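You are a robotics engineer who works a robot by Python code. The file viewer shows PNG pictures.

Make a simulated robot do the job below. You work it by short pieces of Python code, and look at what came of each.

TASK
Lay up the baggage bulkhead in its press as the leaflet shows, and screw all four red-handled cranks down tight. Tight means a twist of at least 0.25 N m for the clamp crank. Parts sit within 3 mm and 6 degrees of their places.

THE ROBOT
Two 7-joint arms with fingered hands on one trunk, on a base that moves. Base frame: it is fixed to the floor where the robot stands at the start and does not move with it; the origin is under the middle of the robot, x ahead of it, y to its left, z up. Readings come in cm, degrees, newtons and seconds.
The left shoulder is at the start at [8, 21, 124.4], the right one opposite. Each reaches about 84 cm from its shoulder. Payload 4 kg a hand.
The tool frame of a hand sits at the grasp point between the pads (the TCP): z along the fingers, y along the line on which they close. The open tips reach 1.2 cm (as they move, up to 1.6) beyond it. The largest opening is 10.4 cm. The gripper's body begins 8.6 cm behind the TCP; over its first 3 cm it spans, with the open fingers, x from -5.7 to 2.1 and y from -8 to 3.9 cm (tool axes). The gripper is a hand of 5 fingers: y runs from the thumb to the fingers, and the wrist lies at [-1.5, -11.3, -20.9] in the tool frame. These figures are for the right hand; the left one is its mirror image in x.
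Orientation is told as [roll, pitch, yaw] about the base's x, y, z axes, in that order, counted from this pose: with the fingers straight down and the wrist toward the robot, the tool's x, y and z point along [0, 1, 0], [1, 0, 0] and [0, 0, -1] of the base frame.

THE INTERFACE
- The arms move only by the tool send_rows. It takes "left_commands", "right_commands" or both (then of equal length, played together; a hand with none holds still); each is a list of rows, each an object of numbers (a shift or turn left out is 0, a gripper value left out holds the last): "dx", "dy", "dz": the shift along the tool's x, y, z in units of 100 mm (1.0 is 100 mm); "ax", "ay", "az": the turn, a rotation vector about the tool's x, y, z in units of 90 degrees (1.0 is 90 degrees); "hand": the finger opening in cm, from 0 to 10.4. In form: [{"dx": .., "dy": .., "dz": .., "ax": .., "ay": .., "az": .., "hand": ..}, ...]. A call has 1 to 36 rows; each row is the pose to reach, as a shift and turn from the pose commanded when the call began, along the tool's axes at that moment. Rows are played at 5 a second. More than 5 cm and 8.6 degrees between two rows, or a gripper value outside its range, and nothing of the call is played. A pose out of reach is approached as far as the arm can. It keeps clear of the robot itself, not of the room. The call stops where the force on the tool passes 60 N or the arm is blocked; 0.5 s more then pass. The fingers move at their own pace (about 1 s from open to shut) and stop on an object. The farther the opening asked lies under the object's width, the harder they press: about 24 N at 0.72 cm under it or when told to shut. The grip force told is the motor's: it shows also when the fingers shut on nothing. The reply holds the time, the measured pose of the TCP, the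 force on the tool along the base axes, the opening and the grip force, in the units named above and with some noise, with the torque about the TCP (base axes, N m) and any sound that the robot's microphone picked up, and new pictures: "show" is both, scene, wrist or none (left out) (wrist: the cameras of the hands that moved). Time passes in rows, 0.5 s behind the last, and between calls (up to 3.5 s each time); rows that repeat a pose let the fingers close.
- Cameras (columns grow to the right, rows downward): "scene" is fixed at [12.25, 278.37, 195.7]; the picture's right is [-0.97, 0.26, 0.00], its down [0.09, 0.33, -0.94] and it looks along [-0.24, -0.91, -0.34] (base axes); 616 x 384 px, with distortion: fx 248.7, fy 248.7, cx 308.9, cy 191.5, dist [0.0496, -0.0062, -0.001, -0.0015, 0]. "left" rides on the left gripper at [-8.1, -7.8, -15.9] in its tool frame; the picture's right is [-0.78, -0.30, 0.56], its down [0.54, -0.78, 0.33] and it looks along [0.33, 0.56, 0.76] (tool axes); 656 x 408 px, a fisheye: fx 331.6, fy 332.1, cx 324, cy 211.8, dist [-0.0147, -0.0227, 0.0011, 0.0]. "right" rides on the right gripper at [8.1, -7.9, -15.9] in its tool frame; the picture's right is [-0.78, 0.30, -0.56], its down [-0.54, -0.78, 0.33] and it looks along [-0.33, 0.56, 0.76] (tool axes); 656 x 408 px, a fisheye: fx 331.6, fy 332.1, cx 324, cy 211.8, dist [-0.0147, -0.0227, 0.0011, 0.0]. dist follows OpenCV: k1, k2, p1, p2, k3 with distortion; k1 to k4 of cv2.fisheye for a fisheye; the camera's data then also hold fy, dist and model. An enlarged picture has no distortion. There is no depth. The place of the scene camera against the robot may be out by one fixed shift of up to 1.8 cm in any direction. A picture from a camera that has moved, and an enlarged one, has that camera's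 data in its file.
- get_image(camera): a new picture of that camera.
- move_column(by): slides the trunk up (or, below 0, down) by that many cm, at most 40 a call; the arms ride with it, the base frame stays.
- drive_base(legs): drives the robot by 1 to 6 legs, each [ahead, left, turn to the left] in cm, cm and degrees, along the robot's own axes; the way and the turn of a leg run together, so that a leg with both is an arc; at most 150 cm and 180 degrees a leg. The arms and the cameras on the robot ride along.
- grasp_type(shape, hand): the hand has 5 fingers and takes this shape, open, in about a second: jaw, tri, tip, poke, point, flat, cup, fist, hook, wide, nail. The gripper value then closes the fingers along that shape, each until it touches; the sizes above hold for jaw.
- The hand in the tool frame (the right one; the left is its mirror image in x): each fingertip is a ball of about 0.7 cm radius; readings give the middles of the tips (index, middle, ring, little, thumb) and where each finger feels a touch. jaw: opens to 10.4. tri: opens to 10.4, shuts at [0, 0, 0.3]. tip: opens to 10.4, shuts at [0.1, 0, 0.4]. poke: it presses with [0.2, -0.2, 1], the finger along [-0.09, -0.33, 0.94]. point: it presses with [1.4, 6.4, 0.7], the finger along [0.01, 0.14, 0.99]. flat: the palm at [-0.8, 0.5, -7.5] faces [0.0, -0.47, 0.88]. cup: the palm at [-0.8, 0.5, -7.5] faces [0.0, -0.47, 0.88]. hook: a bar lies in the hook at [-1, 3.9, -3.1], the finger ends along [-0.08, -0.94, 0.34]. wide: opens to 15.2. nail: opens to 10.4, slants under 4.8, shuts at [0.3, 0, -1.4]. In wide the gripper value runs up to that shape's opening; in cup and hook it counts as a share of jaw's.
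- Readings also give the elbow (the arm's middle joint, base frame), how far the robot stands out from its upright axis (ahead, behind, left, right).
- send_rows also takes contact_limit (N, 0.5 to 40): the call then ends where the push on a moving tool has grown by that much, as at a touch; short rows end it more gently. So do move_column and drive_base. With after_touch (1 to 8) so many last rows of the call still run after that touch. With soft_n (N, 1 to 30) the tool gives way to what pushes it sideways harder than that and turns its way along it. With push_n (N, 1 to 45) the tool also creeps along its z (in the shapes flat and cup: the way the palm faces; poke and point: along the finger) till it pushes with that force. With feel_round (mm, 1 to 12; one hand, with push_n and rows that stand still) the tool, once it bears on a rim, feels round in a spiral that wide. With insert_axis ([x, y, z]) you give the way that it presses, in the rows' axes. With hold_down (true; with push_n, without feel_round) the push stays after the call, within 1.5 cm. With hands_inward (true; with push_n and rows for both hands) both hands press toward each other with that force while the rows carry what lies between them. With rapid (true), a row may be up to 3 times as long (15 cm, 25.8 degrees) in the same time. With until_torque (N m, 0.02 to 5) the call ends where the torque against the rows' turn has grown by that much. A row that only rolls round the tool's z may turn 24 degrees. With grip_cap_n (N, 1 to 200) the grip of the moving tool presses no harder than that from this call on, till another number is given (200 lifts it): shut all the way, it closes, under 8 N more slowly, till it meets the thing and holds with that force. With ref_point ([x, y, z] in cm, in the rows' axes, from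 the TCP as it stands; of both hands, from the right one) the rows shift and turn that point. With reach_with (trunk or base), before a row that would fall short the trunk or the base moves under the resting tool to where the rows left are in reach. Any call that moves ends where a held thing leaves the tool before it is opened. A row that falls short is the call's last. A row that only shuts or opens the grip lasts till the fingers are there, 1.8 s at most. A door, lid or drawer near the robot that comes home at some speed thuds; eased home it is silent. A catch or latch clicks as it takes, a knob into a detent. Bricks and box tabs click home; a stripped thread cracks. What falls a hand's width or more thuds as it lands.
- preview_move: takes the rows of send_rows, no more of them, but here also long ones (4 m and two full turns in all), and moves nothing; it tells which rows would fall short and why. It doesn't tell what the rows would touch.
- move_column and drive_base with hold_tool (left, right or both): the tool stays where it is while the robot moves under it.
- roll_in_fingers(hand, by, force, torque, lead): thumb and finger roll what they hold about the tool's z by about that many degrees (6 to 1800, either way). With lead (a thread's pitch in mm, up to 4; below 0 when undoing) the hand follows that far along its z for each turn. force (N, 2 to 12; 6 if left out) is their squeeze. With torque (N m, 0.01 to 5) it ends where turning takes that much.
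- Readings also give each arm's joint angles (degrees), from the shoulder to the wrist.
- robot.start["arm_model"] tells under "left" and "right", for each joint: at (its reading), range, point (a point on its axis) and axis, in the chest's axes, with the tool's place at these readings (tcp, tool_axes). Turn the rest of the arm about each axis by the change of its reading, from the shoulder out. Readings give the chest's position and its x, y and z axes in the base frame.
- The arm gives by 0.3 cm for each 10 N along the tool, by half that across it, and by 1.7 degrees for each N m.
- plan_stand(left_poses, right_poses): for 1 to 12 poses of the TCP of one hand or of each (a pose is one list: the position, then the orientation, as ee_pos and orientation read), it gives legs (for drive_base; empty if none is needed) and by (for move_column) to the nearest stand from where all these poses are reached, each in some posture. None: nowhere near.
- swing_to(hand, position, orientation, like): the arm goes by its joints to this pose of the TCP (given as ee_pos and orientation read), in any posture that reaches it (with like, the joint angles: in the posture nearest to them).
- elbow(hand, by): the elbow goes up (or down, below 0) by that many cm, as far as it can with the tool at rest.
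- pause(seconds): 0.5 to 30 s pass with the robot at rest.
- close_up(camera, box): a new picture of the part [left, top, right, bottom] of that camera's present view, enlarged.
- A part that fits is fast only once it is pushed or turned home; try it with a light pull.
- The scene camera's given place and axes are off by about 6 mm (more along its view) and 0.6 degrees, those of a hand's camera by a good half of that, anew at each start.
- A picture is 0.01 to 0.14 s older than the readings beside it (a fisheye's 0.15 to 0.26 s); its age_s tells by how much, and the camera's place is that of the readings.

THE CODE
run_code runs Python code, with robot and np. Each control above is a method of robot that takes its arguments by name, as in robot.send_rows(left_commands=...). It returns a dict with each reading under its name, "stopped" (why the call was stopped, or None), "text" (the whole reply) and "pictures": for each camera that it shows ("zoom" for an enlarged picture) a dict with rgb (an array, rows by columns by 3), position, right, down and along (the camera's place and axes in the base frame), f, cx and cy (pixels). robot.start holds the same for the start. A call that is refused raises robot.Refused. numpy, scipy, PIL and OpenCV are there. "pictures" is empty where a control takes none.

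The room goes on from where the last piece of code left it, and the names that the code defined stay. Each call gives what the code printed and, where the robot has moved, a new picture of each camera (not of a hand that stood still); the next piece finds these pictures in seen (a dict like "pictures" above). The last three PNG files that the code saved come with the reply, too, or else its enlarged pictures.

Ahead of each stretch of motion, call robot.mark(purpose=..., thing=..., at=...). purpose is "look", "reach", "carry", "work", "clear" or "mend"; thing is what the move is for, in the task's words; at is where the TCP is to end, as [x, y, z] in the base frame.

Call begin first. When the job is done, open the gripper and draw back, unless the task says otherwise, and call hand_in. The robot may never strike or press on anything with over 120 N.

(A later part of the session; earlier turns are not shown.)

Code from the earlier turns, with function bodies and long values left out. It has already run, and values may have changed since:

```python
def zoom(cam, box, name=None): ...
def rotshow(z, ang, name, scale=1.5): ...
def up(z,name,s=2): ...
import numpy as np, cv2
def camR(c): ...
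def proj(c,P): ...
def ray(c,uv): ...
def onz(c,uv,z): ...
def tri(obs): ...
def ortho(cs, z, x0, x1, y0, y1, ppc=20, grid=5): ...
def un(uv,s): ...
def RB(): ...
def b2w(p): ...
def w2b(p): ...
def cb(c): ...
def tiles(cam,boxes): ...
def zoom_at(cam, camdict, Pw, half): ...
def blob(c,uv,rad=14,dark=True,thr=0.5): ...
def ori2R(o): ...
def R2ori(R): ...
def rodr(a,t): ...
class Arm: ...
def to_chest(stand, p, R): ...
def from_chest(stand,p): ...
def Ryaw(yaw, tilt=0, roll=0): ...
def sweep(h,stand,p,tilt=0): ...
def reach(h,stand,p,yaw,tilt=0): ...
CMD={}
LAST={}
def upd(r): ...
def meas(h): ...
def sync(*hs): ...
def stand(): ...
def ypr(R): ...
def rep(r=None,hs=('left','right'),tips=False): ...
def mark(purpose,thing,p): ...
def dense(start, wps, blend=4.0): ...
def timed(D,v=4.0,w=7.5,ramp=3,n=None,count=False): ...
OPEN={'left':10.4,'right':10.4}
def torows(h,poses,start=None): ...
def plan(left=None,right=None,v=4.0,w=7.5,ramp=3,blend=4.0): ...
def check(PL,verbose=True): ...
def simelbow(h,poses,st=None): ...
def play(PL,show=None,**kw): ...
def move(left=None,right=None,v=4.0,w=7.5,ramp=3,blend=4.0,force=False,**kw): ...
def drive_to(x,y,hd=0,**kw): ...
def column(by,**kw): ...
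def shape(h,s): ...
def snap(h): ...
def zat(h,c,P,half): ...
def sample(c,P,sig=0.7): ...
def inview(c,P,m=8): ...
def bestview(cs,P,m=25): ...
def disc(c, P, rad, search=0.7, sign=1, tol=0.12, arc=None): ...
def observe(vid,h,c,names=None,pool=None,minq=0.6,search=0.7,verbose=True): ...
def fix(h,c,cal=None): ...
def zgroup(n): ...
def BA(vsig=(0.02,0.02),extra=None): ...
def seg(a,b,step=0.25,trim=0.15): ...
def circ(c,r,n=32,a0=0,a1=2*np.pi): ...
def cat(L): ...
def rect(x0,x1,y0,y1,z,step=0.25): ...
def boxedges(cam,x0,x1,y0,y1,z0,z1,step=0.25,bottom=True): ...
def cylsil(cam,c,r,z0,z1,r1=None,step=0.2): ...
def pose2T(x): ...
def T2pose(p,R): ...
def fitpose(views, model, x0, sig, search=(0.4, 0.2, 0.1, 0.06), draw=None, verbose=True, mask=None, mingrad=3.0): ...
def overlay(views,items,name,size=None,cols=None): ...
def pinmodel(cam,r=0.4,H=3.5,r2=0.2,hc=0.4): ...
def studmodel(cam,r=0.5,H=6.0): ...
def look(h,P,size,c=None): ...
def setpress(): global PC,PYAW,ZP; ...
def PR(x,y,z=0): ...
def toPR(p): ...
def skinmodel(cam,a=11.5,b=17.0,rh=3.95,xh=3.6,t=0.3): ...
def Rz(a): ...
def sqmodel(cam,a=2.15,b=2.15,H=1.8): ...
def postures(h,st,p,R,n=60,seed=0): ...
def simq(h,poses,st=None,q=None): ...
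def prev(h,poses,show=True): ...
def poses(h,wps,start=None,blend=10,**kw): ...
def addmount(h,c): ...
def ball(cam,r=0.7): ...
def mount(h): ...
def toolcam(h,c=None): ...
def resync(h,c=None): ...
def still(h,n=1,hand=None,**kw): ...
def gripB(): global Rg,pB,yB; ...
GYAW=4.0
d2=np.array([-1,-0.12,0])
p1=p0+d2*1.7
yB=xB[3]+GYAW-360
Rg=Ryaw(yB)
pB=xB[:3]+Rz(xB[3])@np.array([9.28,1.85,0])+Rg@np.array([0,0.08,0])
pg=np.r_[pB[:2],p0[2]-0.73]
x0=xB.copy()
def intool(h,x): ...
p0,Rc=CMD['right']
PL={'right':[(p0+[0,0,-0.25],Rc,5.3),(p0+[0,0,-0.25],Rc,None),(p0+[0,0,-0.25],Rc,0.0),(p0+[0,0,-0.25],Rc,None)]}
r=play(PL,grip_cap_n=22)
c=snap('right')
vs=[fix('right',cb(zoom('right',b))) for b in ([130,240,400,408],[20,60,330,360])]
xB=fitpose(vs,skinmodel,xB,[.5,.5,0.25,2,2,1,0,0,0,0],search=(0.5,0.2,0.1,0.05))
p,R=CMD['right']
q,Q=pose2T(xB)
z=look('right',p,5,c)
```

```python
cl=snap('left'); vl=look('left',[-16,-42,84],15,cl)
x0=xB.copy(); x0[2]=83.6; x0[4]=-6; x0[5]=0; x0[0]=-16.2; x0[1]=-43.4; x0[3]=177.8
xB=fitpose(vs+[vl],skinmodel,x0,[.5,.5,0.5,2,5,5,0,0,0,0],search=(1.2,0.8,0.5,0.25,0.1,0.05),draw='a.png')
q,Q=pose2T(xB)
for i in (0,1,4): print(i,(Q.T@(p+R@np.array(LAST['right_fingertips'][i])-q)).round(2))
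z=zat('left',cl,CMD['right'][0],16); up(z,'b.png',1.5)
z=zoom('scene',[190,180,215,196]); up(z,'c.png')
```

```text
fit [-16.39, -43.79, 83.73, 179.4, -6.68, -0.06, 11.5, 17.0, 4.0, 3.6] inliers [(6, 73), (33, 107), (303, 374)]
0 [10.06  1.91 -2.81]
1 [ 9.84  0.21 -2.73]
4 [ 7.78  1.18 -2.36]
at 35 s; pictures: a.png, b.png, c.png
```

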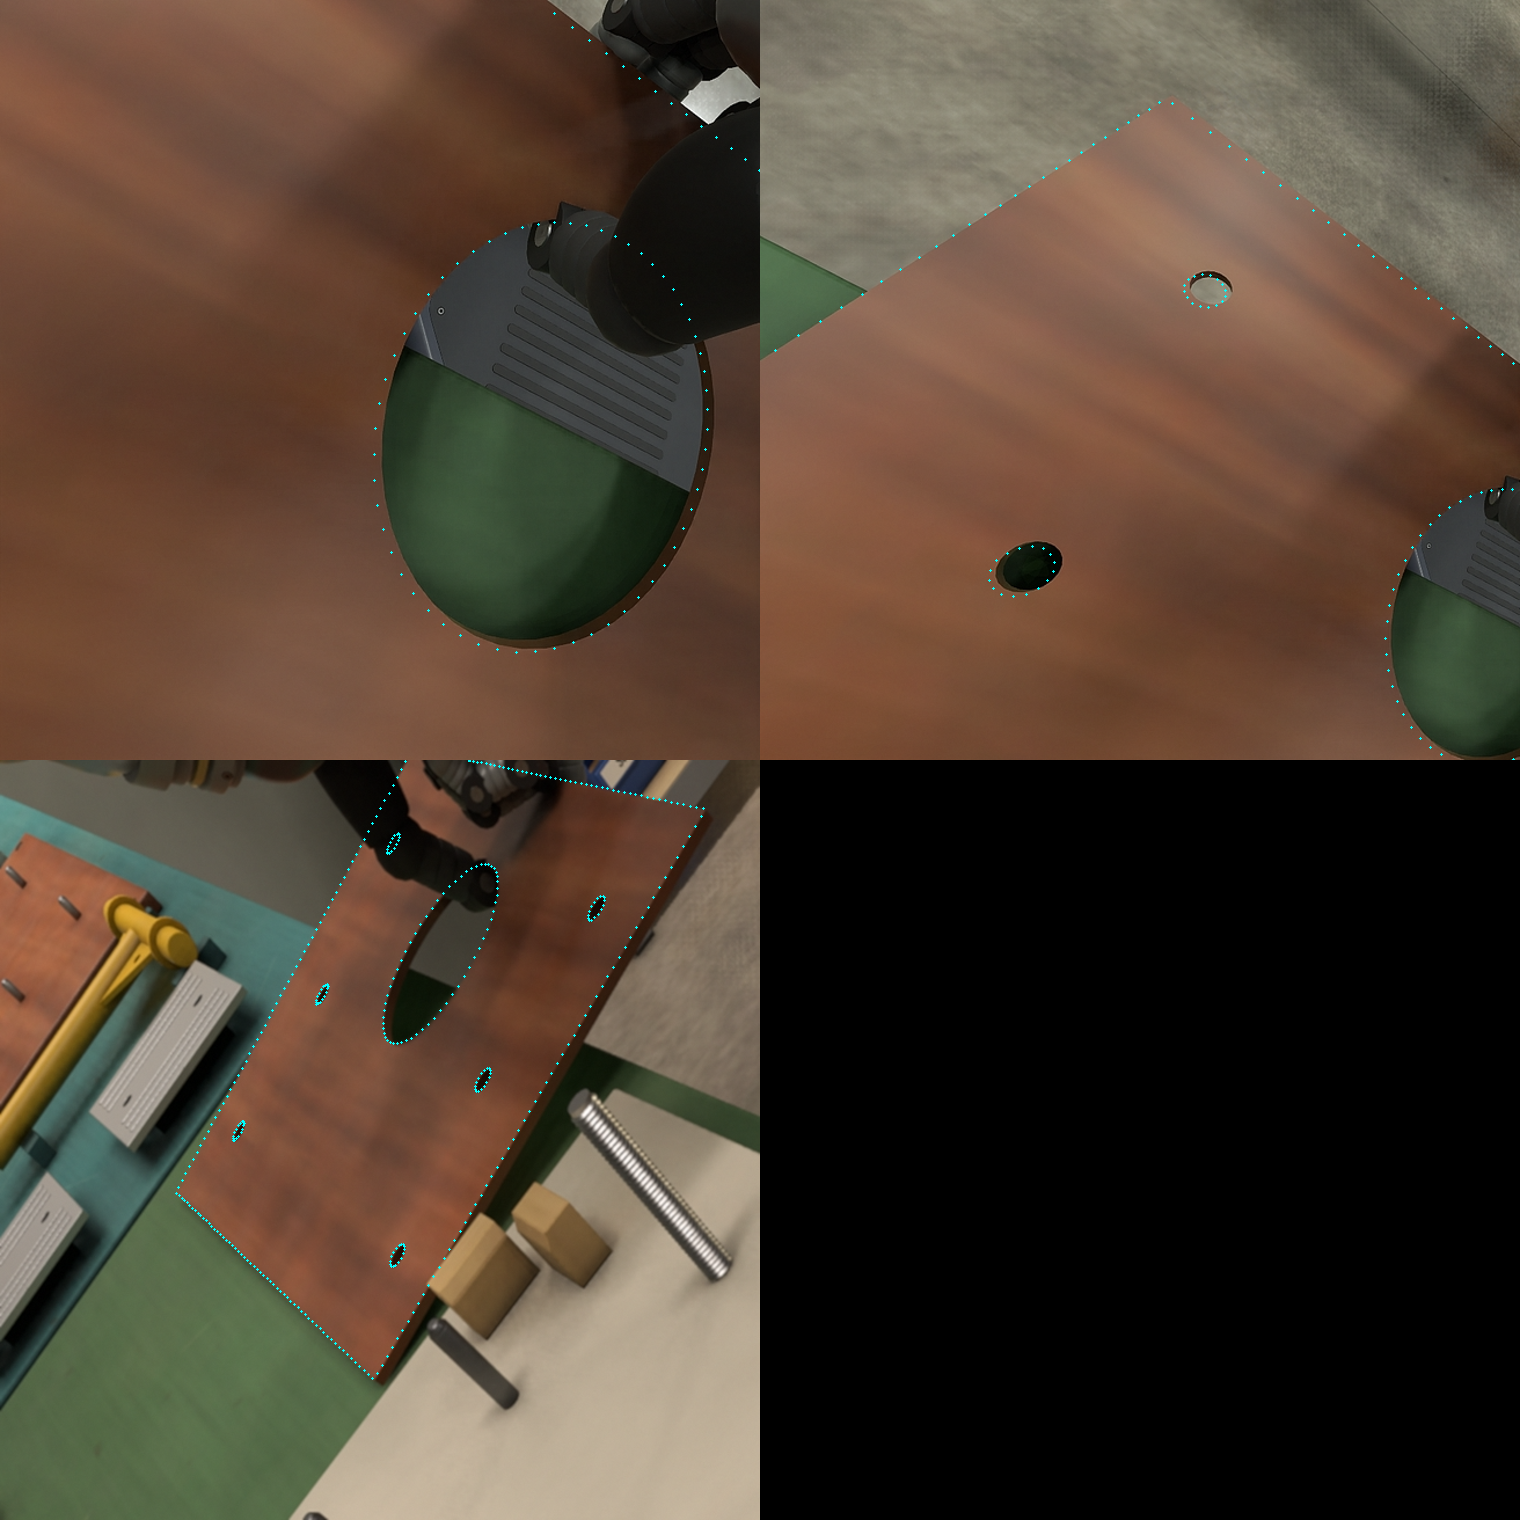

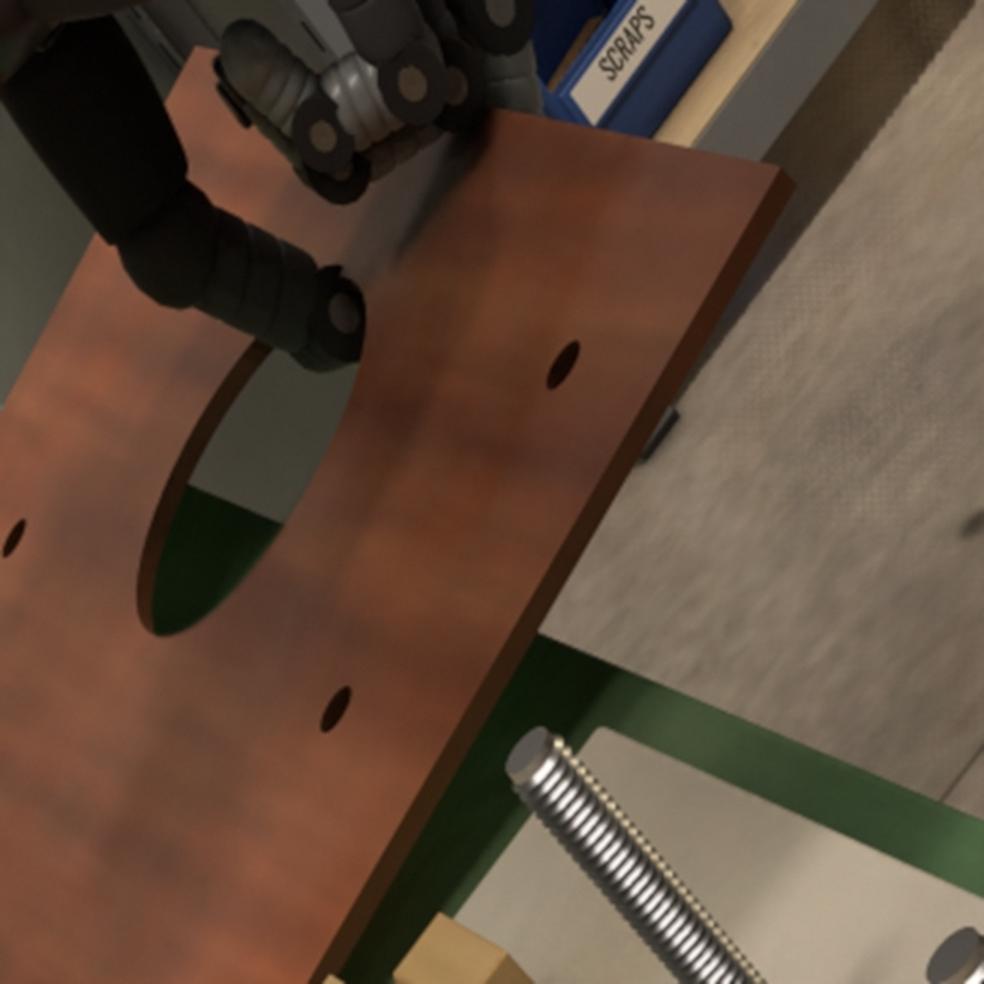

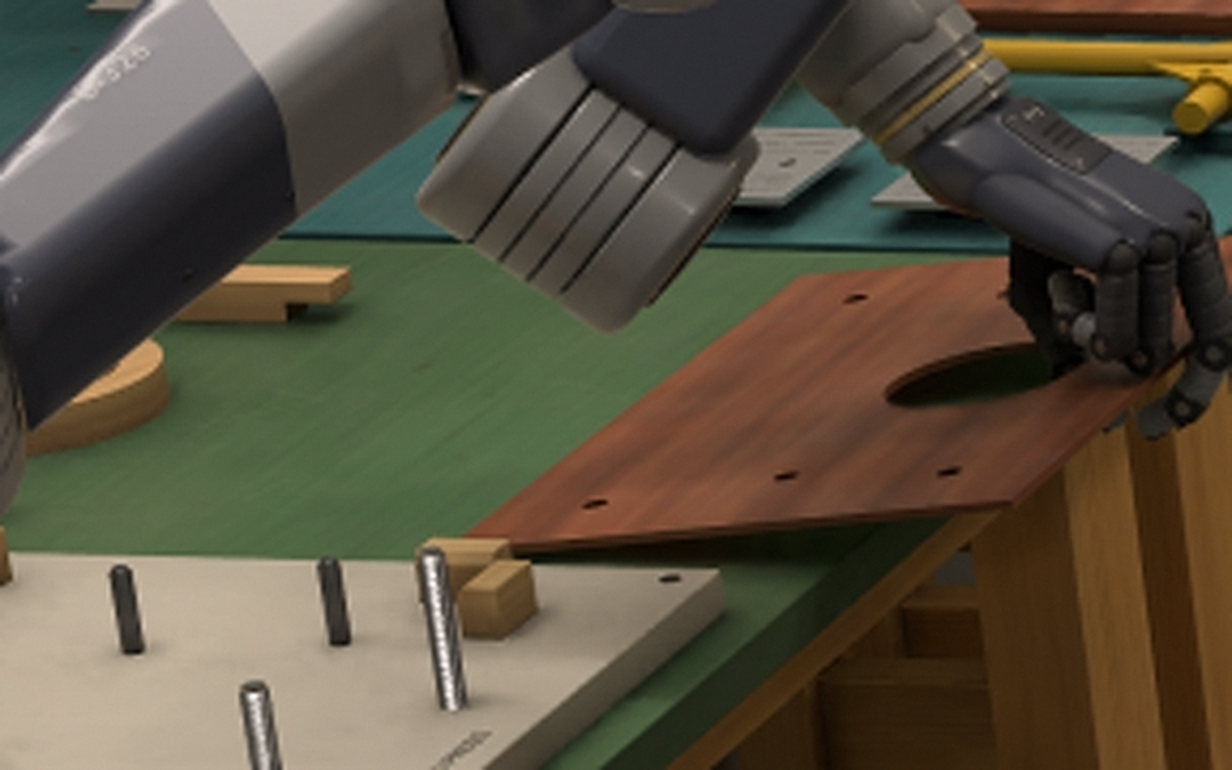

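```python
p0,Rc=CMD['right']
mark('carry','lower skin',p0+[0,0,4])
r=move(right=[(p0+[0,0,4],Rc)],v=0.6,ramp=3); print(LAST['right_fingertips'])
c=snap('right'); resync('right',c)
vs=[fix('right',cb(zoom('right',b))) for b in ([130,240,400,408],[10,30,330,360])]
cl=snap('left'); vl=look('left',[-16,-42,87],15,cl)
x0=xB.copy(); x0[2]+=3.5; x0[4]-=3
xB=fitpose(vs+[vl],skinmodel,x0,[.5,.5,1,2,5,5,0,0,0,0],search=(1.5,1.0,0.5,0.25,0.1,0.05),draw='a.png')
```

```text
> right_touch: [[1.04, 2.42, -3.06], [-0.95, 2.64, -2.79], [-2.83, 1.88, -2.92], -, [0.01, -1.37, -2.06]]
  > right joints allow a turn about the tool's z of: [130.0, -90.0]
t 36.9 stand [-44.64  -3.17  -0.1  124.33]
right p [-25.22 -44.79  86.19] ypr [-178.3    0.4   -0.2] | meas-cmd [ 0.27  0.01 -0.05] [-0.2 -0.1  0.2]
    F [ 0.7 -0.4 -0.9] T [ 0.13  0.03 -0.06] open 1.52 grip 21.8 tri elbow [-18. -14. 103.] q [ -25.   44.   97.  103.  -82. -100.   94.]
[[0.91, 0.99, 0.19], [-0.92, 0.19, -0.32], [-2.56, -0.36, -6.59], [-3.61, -0.63, -7.01], [-0.12, -0.77, -0.01]]
right cam-cmd [ 0.03 -0.16 -0.02] [-0.14 -0.13  0.38] cam-meas [-0.24 -0.17  0.03]
fit [-16.7, -42.88, 86.65, 185.31, -13.9, 5.06, 11.5, 17.0, 4.0, 3.6] inliers [(9, 73), (17, 227), (259, 325)]
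at 37 s; pictures: scene, right, a.png
```

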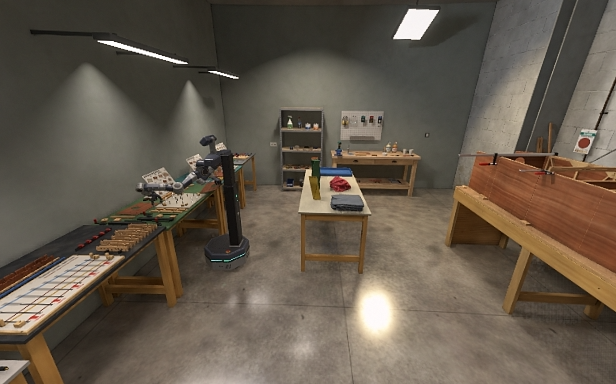

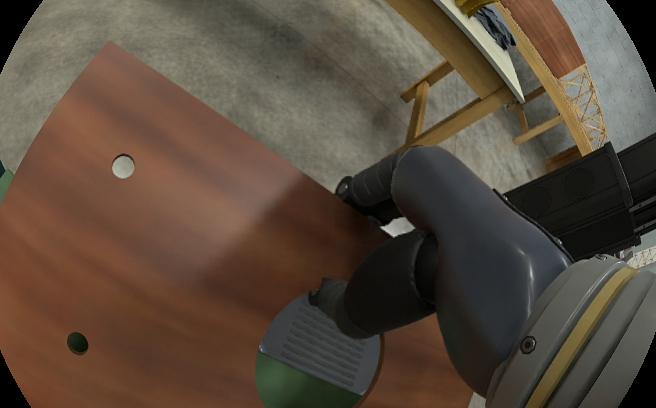

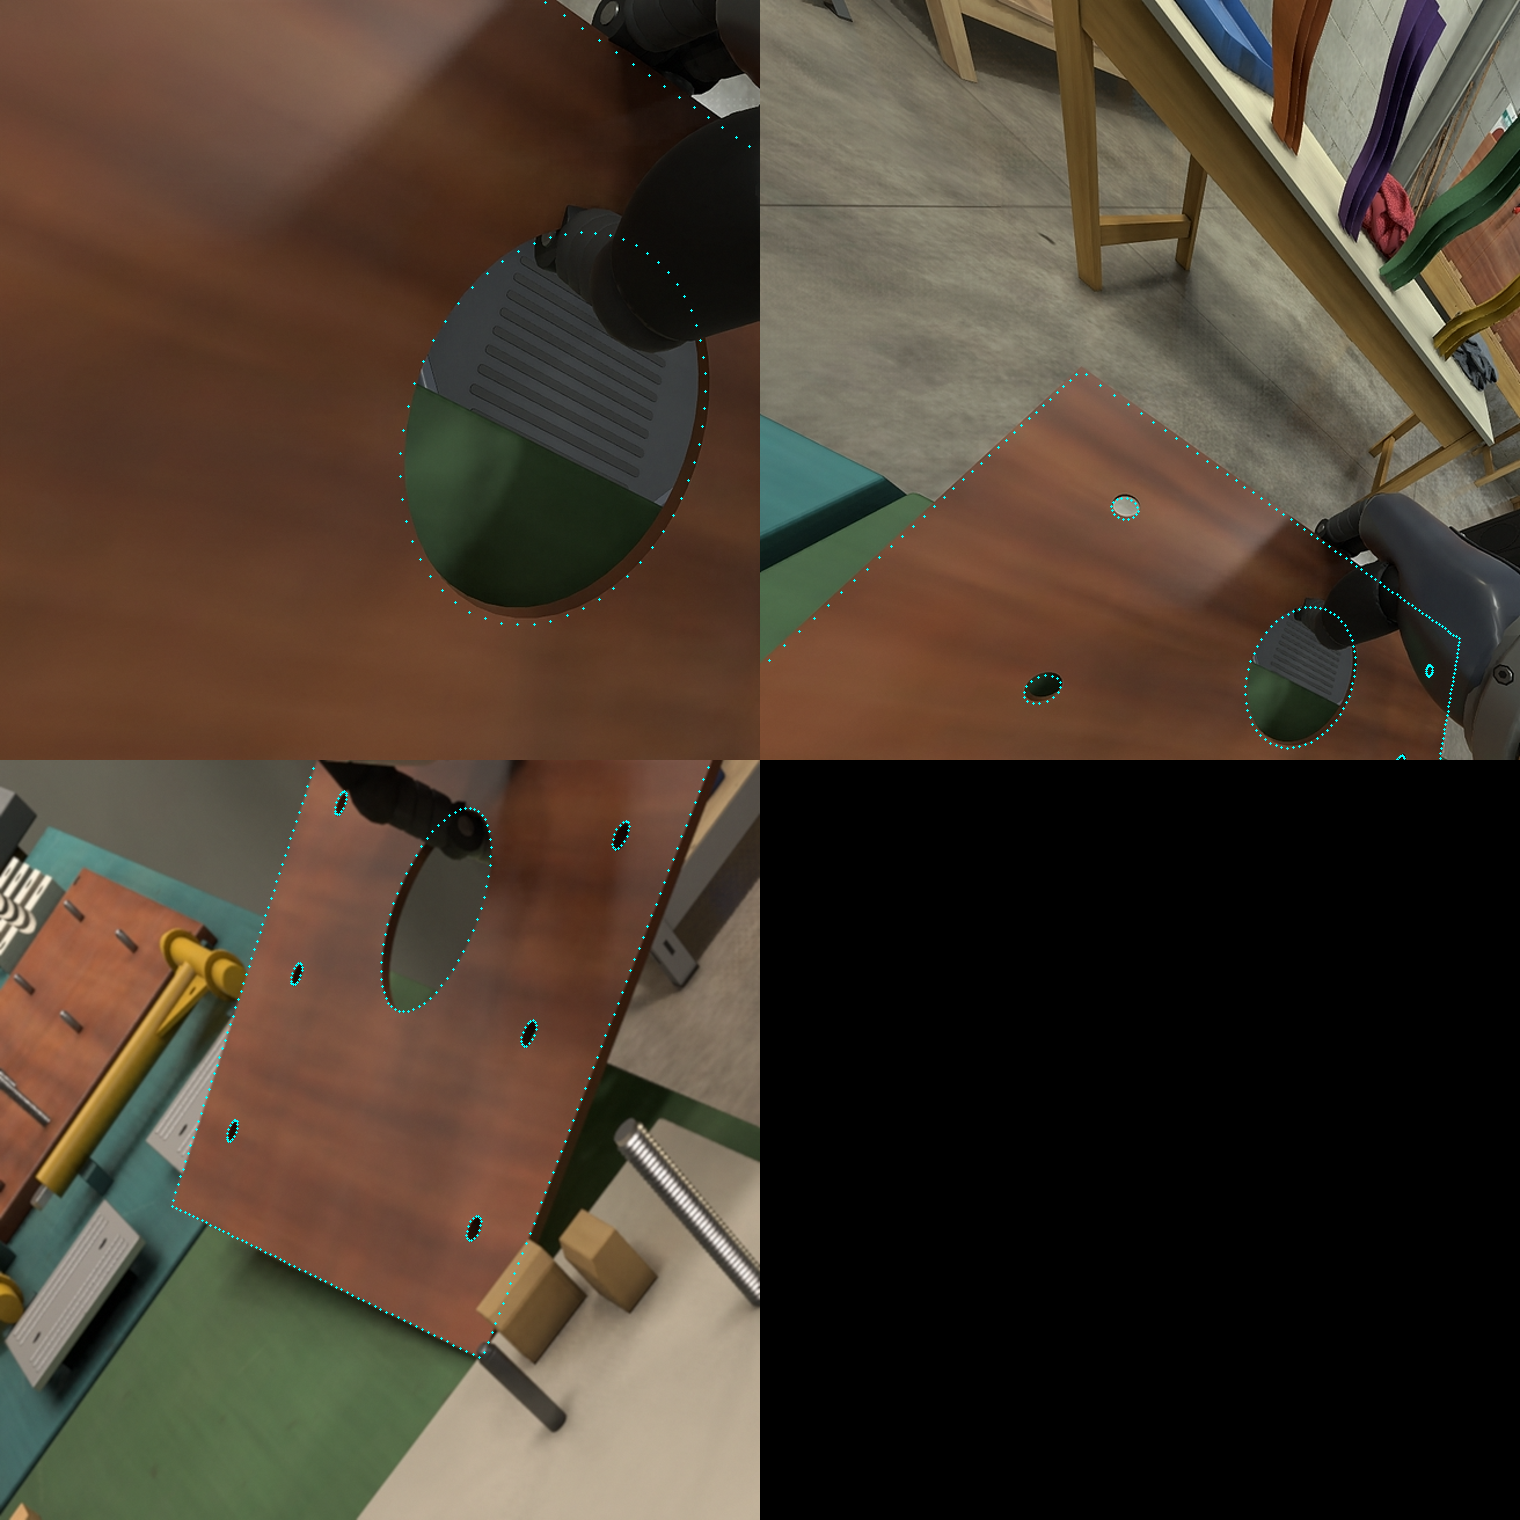

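```python
xr=fitpose(vs,skinmodel,xB,[.5,.5,1,2,5,5,0,0,0,0],search=(0.25,0.1,0.05))
p,R=CMD['right']; q,Q=pose2T(xr)
for i in range(5): print('tip',i,(Q.T@(p+R@np.array(LAST['right_fingertips'][i])-q)).round(2))
print(LAST['right_touch'])
for t in [[1.04, 2.42, -3.06], [-0.95, 2.64, -2.79], [-2.83, 1.88, -2.92],[0.01, -1.37, -2.06]]: print('touch',(Q.T@(p+R@np.array(t)-q)).round(2))
z=zat('left',cl,CMD['right'][0],20); up(z,'b.png',1.5)
z=zoom('scene',[190,176,215,192]); up(z,'c.png')
```

```text
fit [-16.84, -42.93, 86.77, 185.43, -13.92, 5.18, 11.5, 17.0, 4.0, 3.6] inliers [(54, 73), (135, 230)]
tip 0 [ 9.35  1.76 -3.25]
tip 1 [ 8.59  0.06 -2.38]
tip 2 [ 9.43 -0.94  3.99]
tip 3 [ 9.2  -1.92  4.57]
tip 4 [ 7.63  0.9  -2.55]
[[1.04, 2.42, -3.06], [-0.95, 2.64, -2.79], [-2.83, 1.88, -2.92], None, [0.01, -1.37, -2.06]]
touch [11.51  2.07 -0.45]
touch [11.54  0.06 -0.54]
touch [10.73 -1.73 -0.04]
touch [ 7.54  1.27 -0.44]
at 37 s; pictures: b.png, c.png
```

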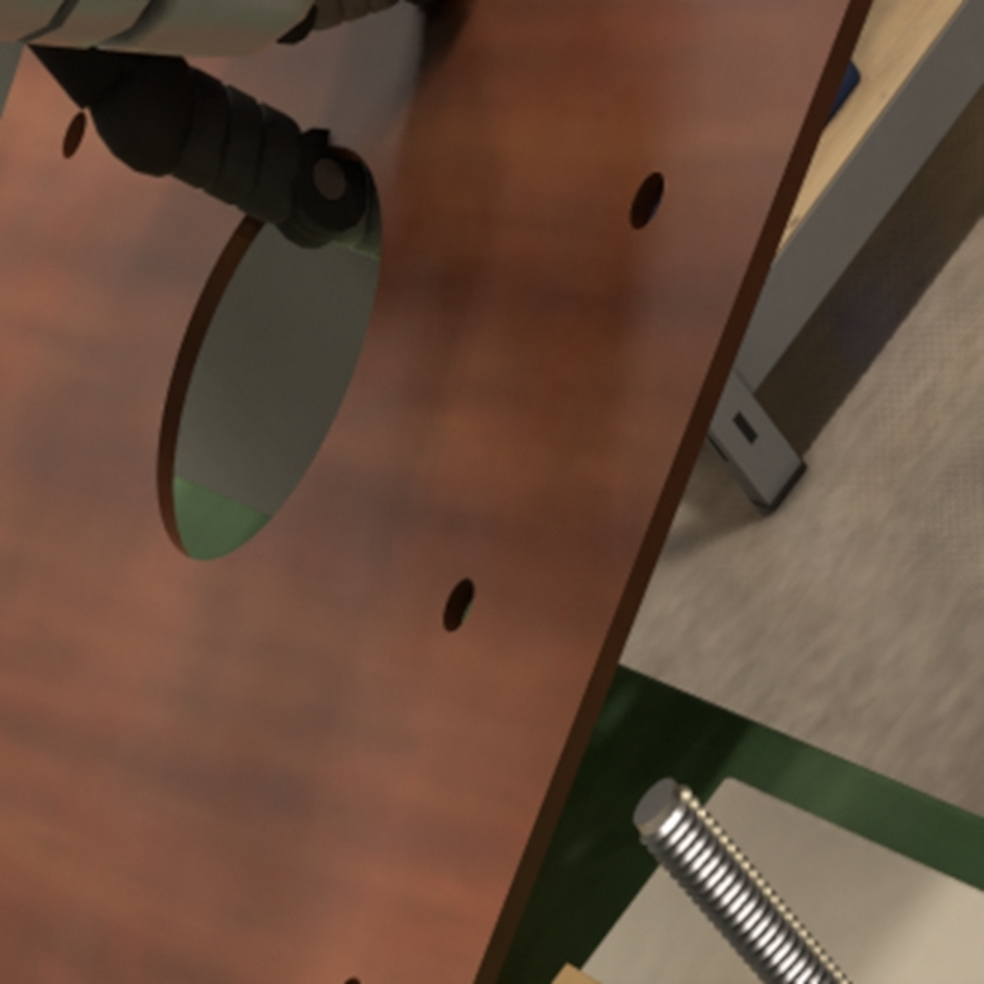

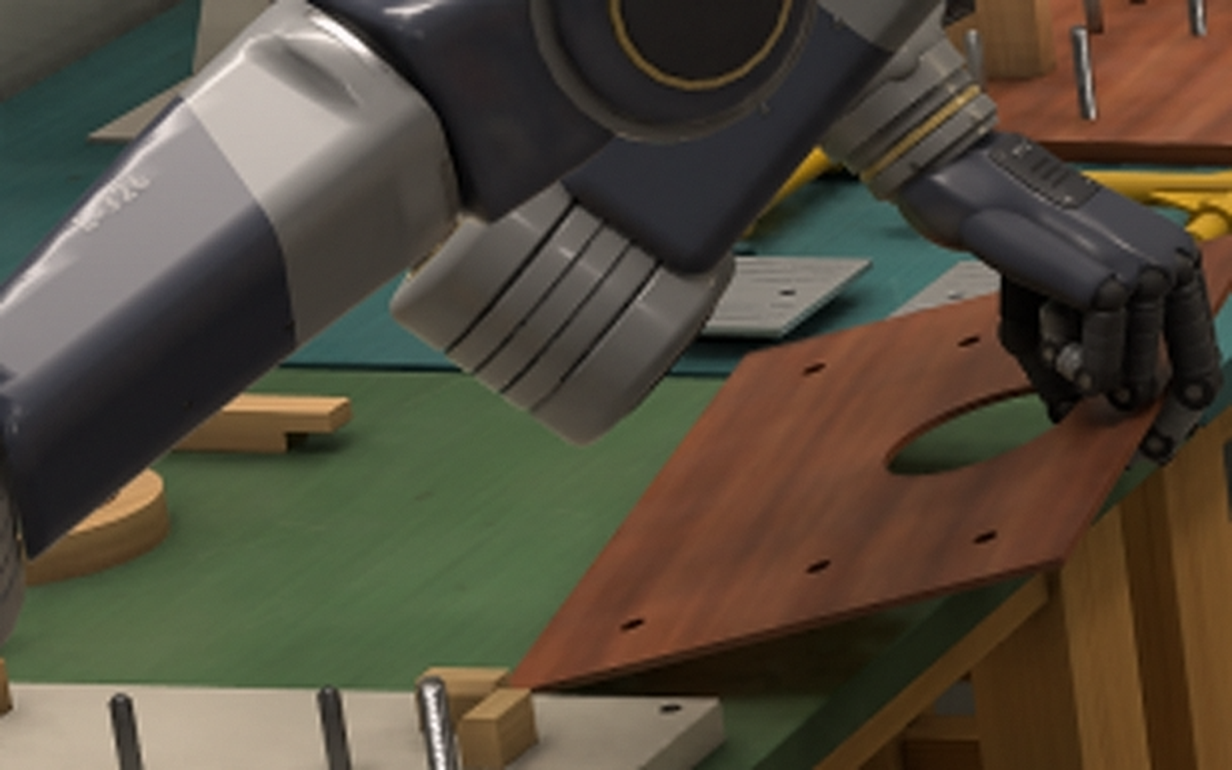

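```python
mark('carry','lower skin',CMD['right'][0]+[0,0,10])
r=column(10); print(LAST['right_fingertips'])
c=snap('right'); resync('right',c)
def fitskin(h,x0,boxes,sig=(.7,.7,1,3,5,5),search=(1.2,0.8,0.5,0.25,0.1,0.05),draw='a.png',other=None):
    vs=[fix(h,cb(zoom(h,b))) for b in boxes]
    if other: vs+=other
    return fitpose(vs,skinmodel,x0,list(sig)+[0,0,0,0],search=search,draw=draw),vs
x0=xr.copy(); x0[2]+=9.9
xr,vs=fitskin('right',x0,([130,240,400,408],[30,30,330,380]))
```

```text
> right_touch: [[1.04, 2.16, -4.3], [-1.13, 2.65, -3.44], [-2.51, 2.2, -2.98], -, [0.19, -1.07, -2.23]]
t 38.7 stand [-44.64  -3.17  -0.1  134.37]
left p [  1.03  41.3  105.95] ypr [-106.4    0.3   -0.2] | meas-cmd [0. 0. 0.] [0. 0. 0.]
    F [ 0.  -0.1  0.3] T [-0.02  0.02  0.  ] open 6.02 grip 0.0 tri elbow [-23.  42. 124.] q [  57.   71.  -59.   41.   86. -116. -120.]
right p [-25.34 -44.94  96.14] ypr [-178.2    0.5   -0.2] | meas-cmd [0. 0. 0.] [0. 0. 0.]
    F [ 0.2 -0.4 -1.9] T [ 0.07  0.   -0.07] open 0.95 grip 21.7 tri elbow [-18. -14. 113.] q [-25.  45.  97. 103. -82. -99.  94.]
[[0.78, 0.46, 0.15], [-1.07, 0.1, -0.08], [-2.56, -0.36, -6.59], [-3.61, -0.63, -7.01], [0.0, -0.45, 0.07]]
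right cam-cmd [-0.07 -0.05 -0.  ] [-0.04 -0.02  0.1 ] cam-meas [-0.07 -0.05 -0.  ]
fit [-18.24, -43.43, 93.95, 183.86, -33.14, 21.82, 11.5, 17.0, 4.0, 3.6] inliers [(117, 139), (128, 154)]
at 39 s; pictures: scene, right, left, a.png
```

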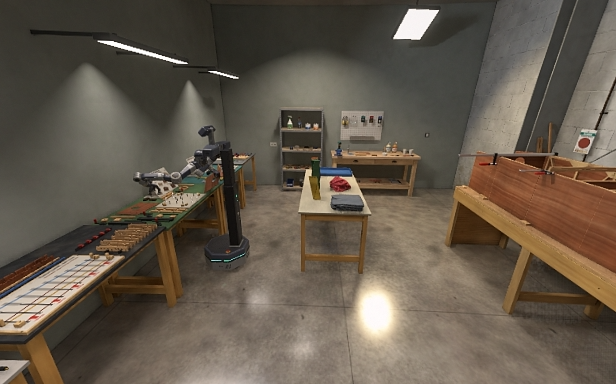

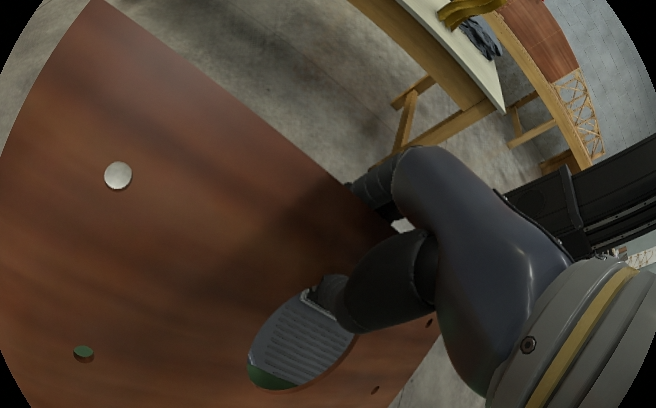

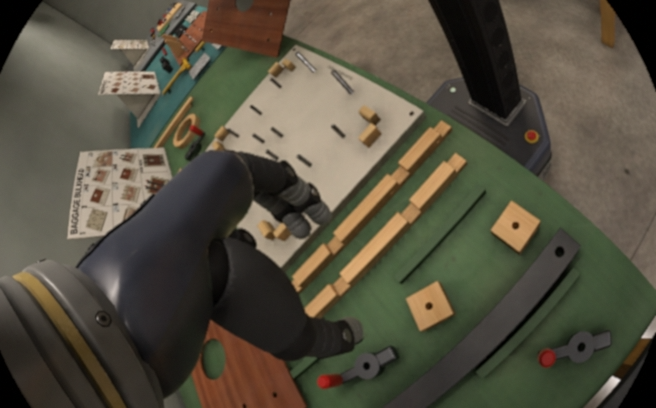

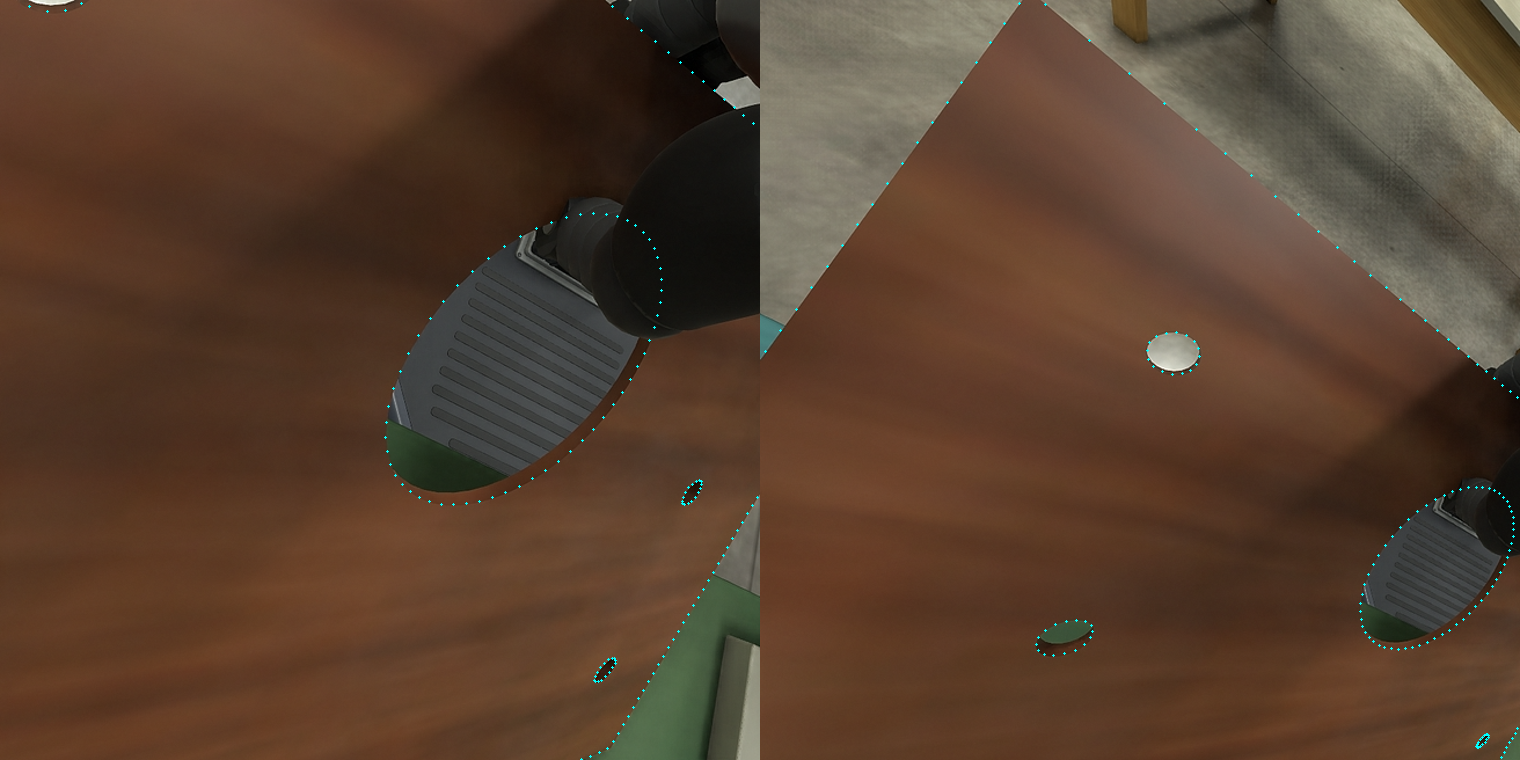

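```python
p,R=CMD['right']; q,Q=pose2T(xr)
for i in range(5): print('tip',i,(Q.T@(p+R@np.array(LAST['right_fingertips'][i])-q)).round(2))
for t in LAST['right_touch']:
    if t: print('touch',(Q.T@(p+R@np.array(t)-q)).round(2))
for a in (11.5,-11.5):
    for b in (17,-17): print((a,b),(q+Q@np.array([a,b,-.3])).round(1))
cl=snap('left'); z=zoom('left',[190,0,300,70]); up(z,'b.png',1.5)
z=zoom('scene',[188,168,216,196]); up(z,'c.png')
z=zoom('right',[290,160,420,340]); up(z,'a.png',1.5)
```

```text
tip 0 [ 7.61  0.77 -3.03]
tip 1 [ 7.38 -0.78 -1.95]
tip 2 [10.46  0.01  3.94]
tip 3 [10.43 -0.76  4.81]
tip 4 [ 6.86  0.29 -2.22]
touch [11.45  2.02 -0.49]
touch [11.34 -0.36 -0.55]
touch [10.67 -1.67 -0.15]
touch [ 7.59  1.33 -0.19]
(11.5, 17) [-23.5 -59.7 105.3]
(11.5, -17) [-32.5 -28.7  94.7]
(-11.5, 17) [ -4.3 -58.4  92.7]
(-11.5, -17) [-13.3 -27.4  82.1]
at 39 s; pictures: b.png, c.png, a.png
```

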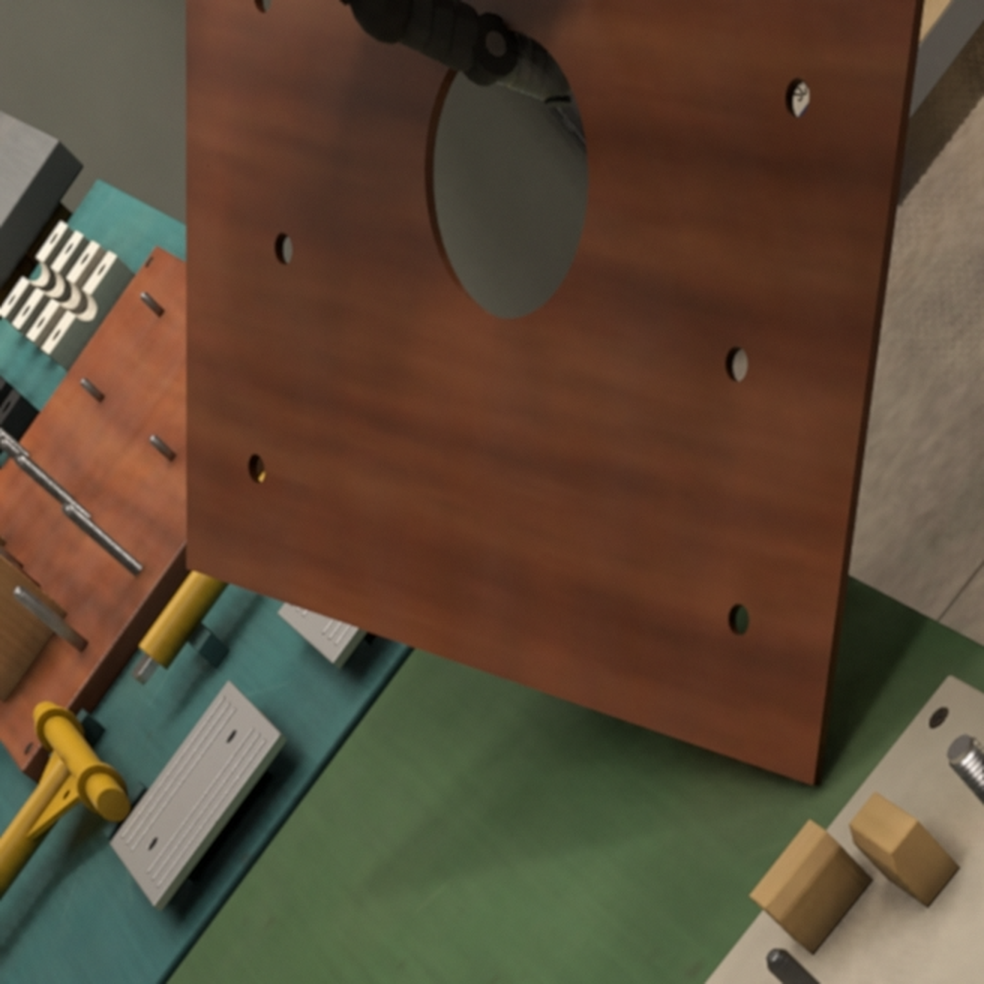

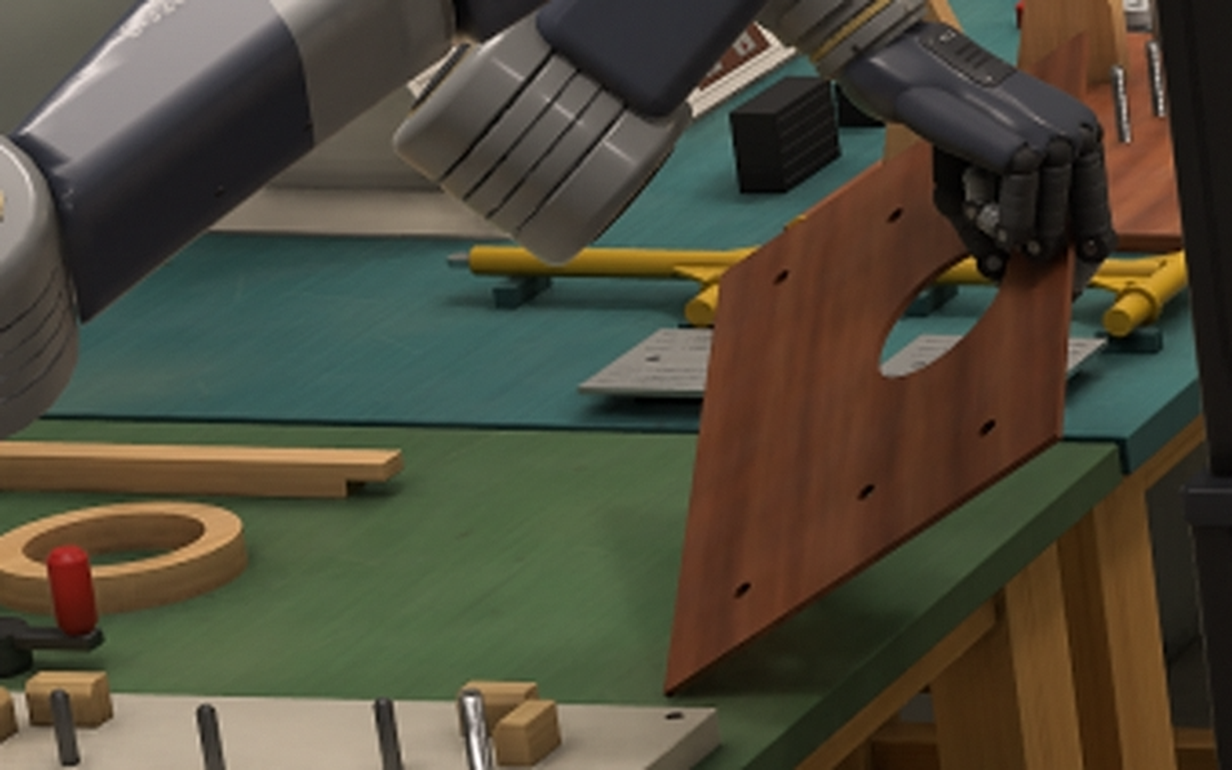

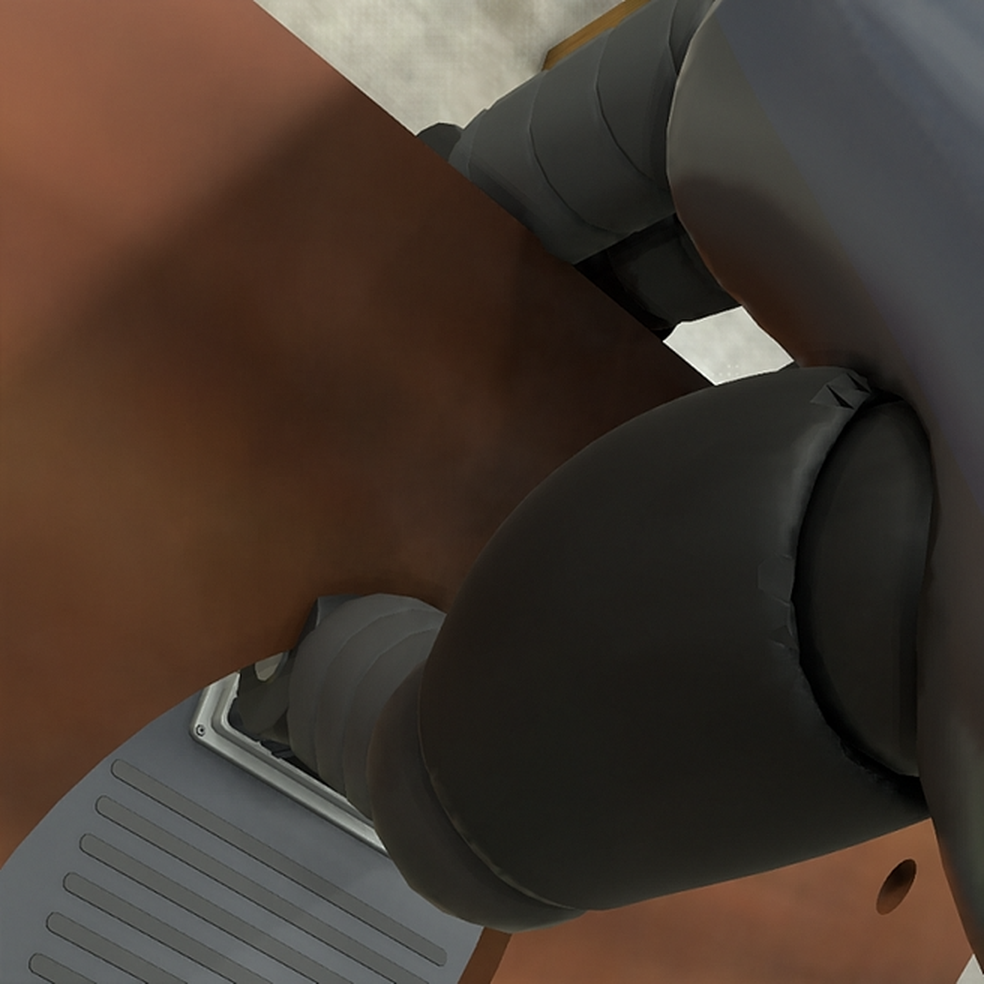

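```python
def relpose(h,x):
    p,R=CMD[h]; q,Q=pose2T(x); return Q.T@(p-q),Q.T@R   # tool in part frame
def toolfor(rel,x):
    q,Q=pose2T(x); return q+Q@rel[0],Q@rel[1]
def partfor(rel,p,R):
    Q=R@rel[1].T; return T2pose(p-Q@rel[0],Q)
def skinpose(bridge,yaw,pitch,roll):
    Q=pose2T([0,0,0,yaw,pitch,roll])[1]; return np.r_[np.array(bridge)-Q@np.array([9.5,0,0]),yaw,pitch,roll]
rel=relpose('right',xr); print(rel[0].round(2),ypr(rel[1]))
br=q+Q@np.array([9.5,0,0]); print(br)
way=[skinpose(br+[1,0,2],186,-14,3),skinpose([-12,-42,102],225,-12,0),skinpose([3,-28,102],280,-12,0),skinpose([9,-10,101],335,-12,0),skinpose(PR(9.3,0,13),360,-12,0),skinpose(PR(9.3,0,6.5),360,-12,0)]
wps=[toolfor(rel,x) for x in way]
for w in wps: print(w[0].round(1),ypr(w[1]))
P1=poses('right',wps,blend=10,v=2.5,w=5); s=simq('right',P1); print(len(P1)); print(s[::4].round(0)); print(s[-1].round(0)); prev('right',P1)
```

```text
[ 7.28  0.21 -2.38] [-15.42 -29.2  -26.6 ]
[-26.17468982 -43.96973554  99.14096238]
[-23.6 -44.1  98.3] [173.59 -16.32 -19.82]
[-10.7 -41.   99.2] [-149.09  -17.59  -23.28]
[  2.9 -26.3  99.2] [-94.09 -17.59 -23.28]
[ 7.6 -9.1 98.2] [-39.09 -17.59 -23.28]
[ 7.5 -0.2 94.1] [-14.09 -17.59 -23.28]
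[ 7.5 -0.2 87.6] [-14.09 -17.59 -23.28]
43
[[ -18.  -14.  114.   16.    0.  -23.   46.   96.  103.  -82.  -99.   93.]
 [ -13.  -19.  116.    9.    0.   -8.   52.   93.  103.  -79. -106.   77.]
 [ -13.  -18.  118.    6.    0.  -10.   56.   88.   95.  -81. -109.   69.]
 [ -13.  -15.  118.    7.    0.  -18.   58.   84.   87.  -82. -108.   65.]
 [ -15.  -11.  118.    8.    0.  -26.   58.   80.   80.  -83. -107.   61.]
 [ -16.   -9.  119.   11.    0.  -32.   59.   76.   73.  -83. -104.   58.]
 [ -18.   -7.  119.   14.    0.  -38.   60.   72.   66.  -83. -101.   52.]
 [ -20.   -5.  119.   18.    0.  -44.   60.   68.   60.  -82.  -97.   46.]
 [ -21.   -3.  119.   23.    0.  -50.   61.   65.   54.  -80.  -92.   39.]
 [ -23.   -2.  119.   30.    0.  -54.   60.   63.   47.  -79.  -85.   33.]
 [ -23.   -3.  118.   30.    0.  -53.   58.   61.   32.  -78.  -74.   35.]]
[-22.  -4. 117.  24.   0. -50.  57.  60.  26. -79. -72.  39.]
['every row is in reach']
at 39 s; pictures: scene
```

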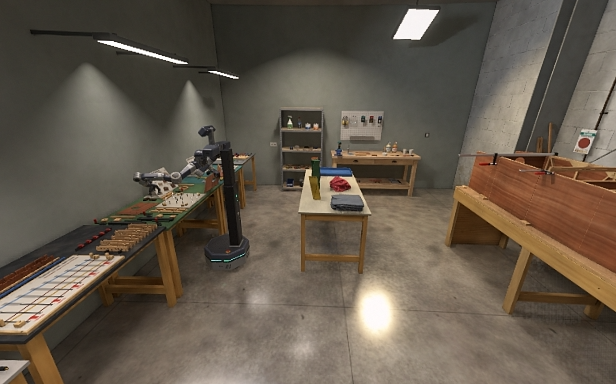

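```python
mark('carry','lower skin',wps[0][0])
r=move(right=[wps[0]],v=1.0,w=2.5,ramp=3); print(LAST['right_fingertips'])
c=snap('right'); resync('right',c)
x0=partfor(rel,*CMD['right']); print('expected',x0.round(2))
xr,vs=fitskin('right',np.r_[x0,11.5,17,4,3.6],([130,240,400,408],[30,30,330,380]))
rel2=relpose('right',xr); print(rel2[0].round(2),ypr(rel2[1]))
```

```text
> right_touch: [-, [-1.13, 1.03, -0.77], [-2.46, 2.3, -3.53], -, -]
  > right joints allow a turn about the tool's z of: [130.0, -330.0]
t 41.7 stand [-44.64  -3.17  -0.1  134.51]
right p [-23.58 -43.94  98.42] ypr [173.4 -16.4 -20. ] | meas-cmd [-0.01  0.19  0.11] [ 0.2 -0.1 -0.1]
    F [-0.3  0.4 -1. ] T [-0.    0.08 -0.01] open 0.0 grip 22.4 tri elbow [-10. -22. 121.] q [  -1.   64.  100.  103.  -86. -100.   71.]
[[1.09, 0.12, 0.34], [-0.9, 0.16, 0.11], [-2.52, -0.42, -6.65], [-3.61, -0.63, -7.01], [0.09, 0.15, 0.0]]
right cam-cmd [-0.13  0.25  0.01] [ 0.05 -0.09 -0.12] cam-meas [-0.11  0.06 -0.11]
expected [ -16.13  -42.77   98.86 -174.11  -13.9     2.96]
fit [-16.29, -42.97, 98.85, -174.37, -5.95, 5.01, 11.5, 17.0, 4.0, 3.6] inliers [(18, 140), (16, 153)]
[ 7.36  0.06 -1.32] [-14.56 -21.04 -26.47]
at 42 s; pictures: scene, right, a.png
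```

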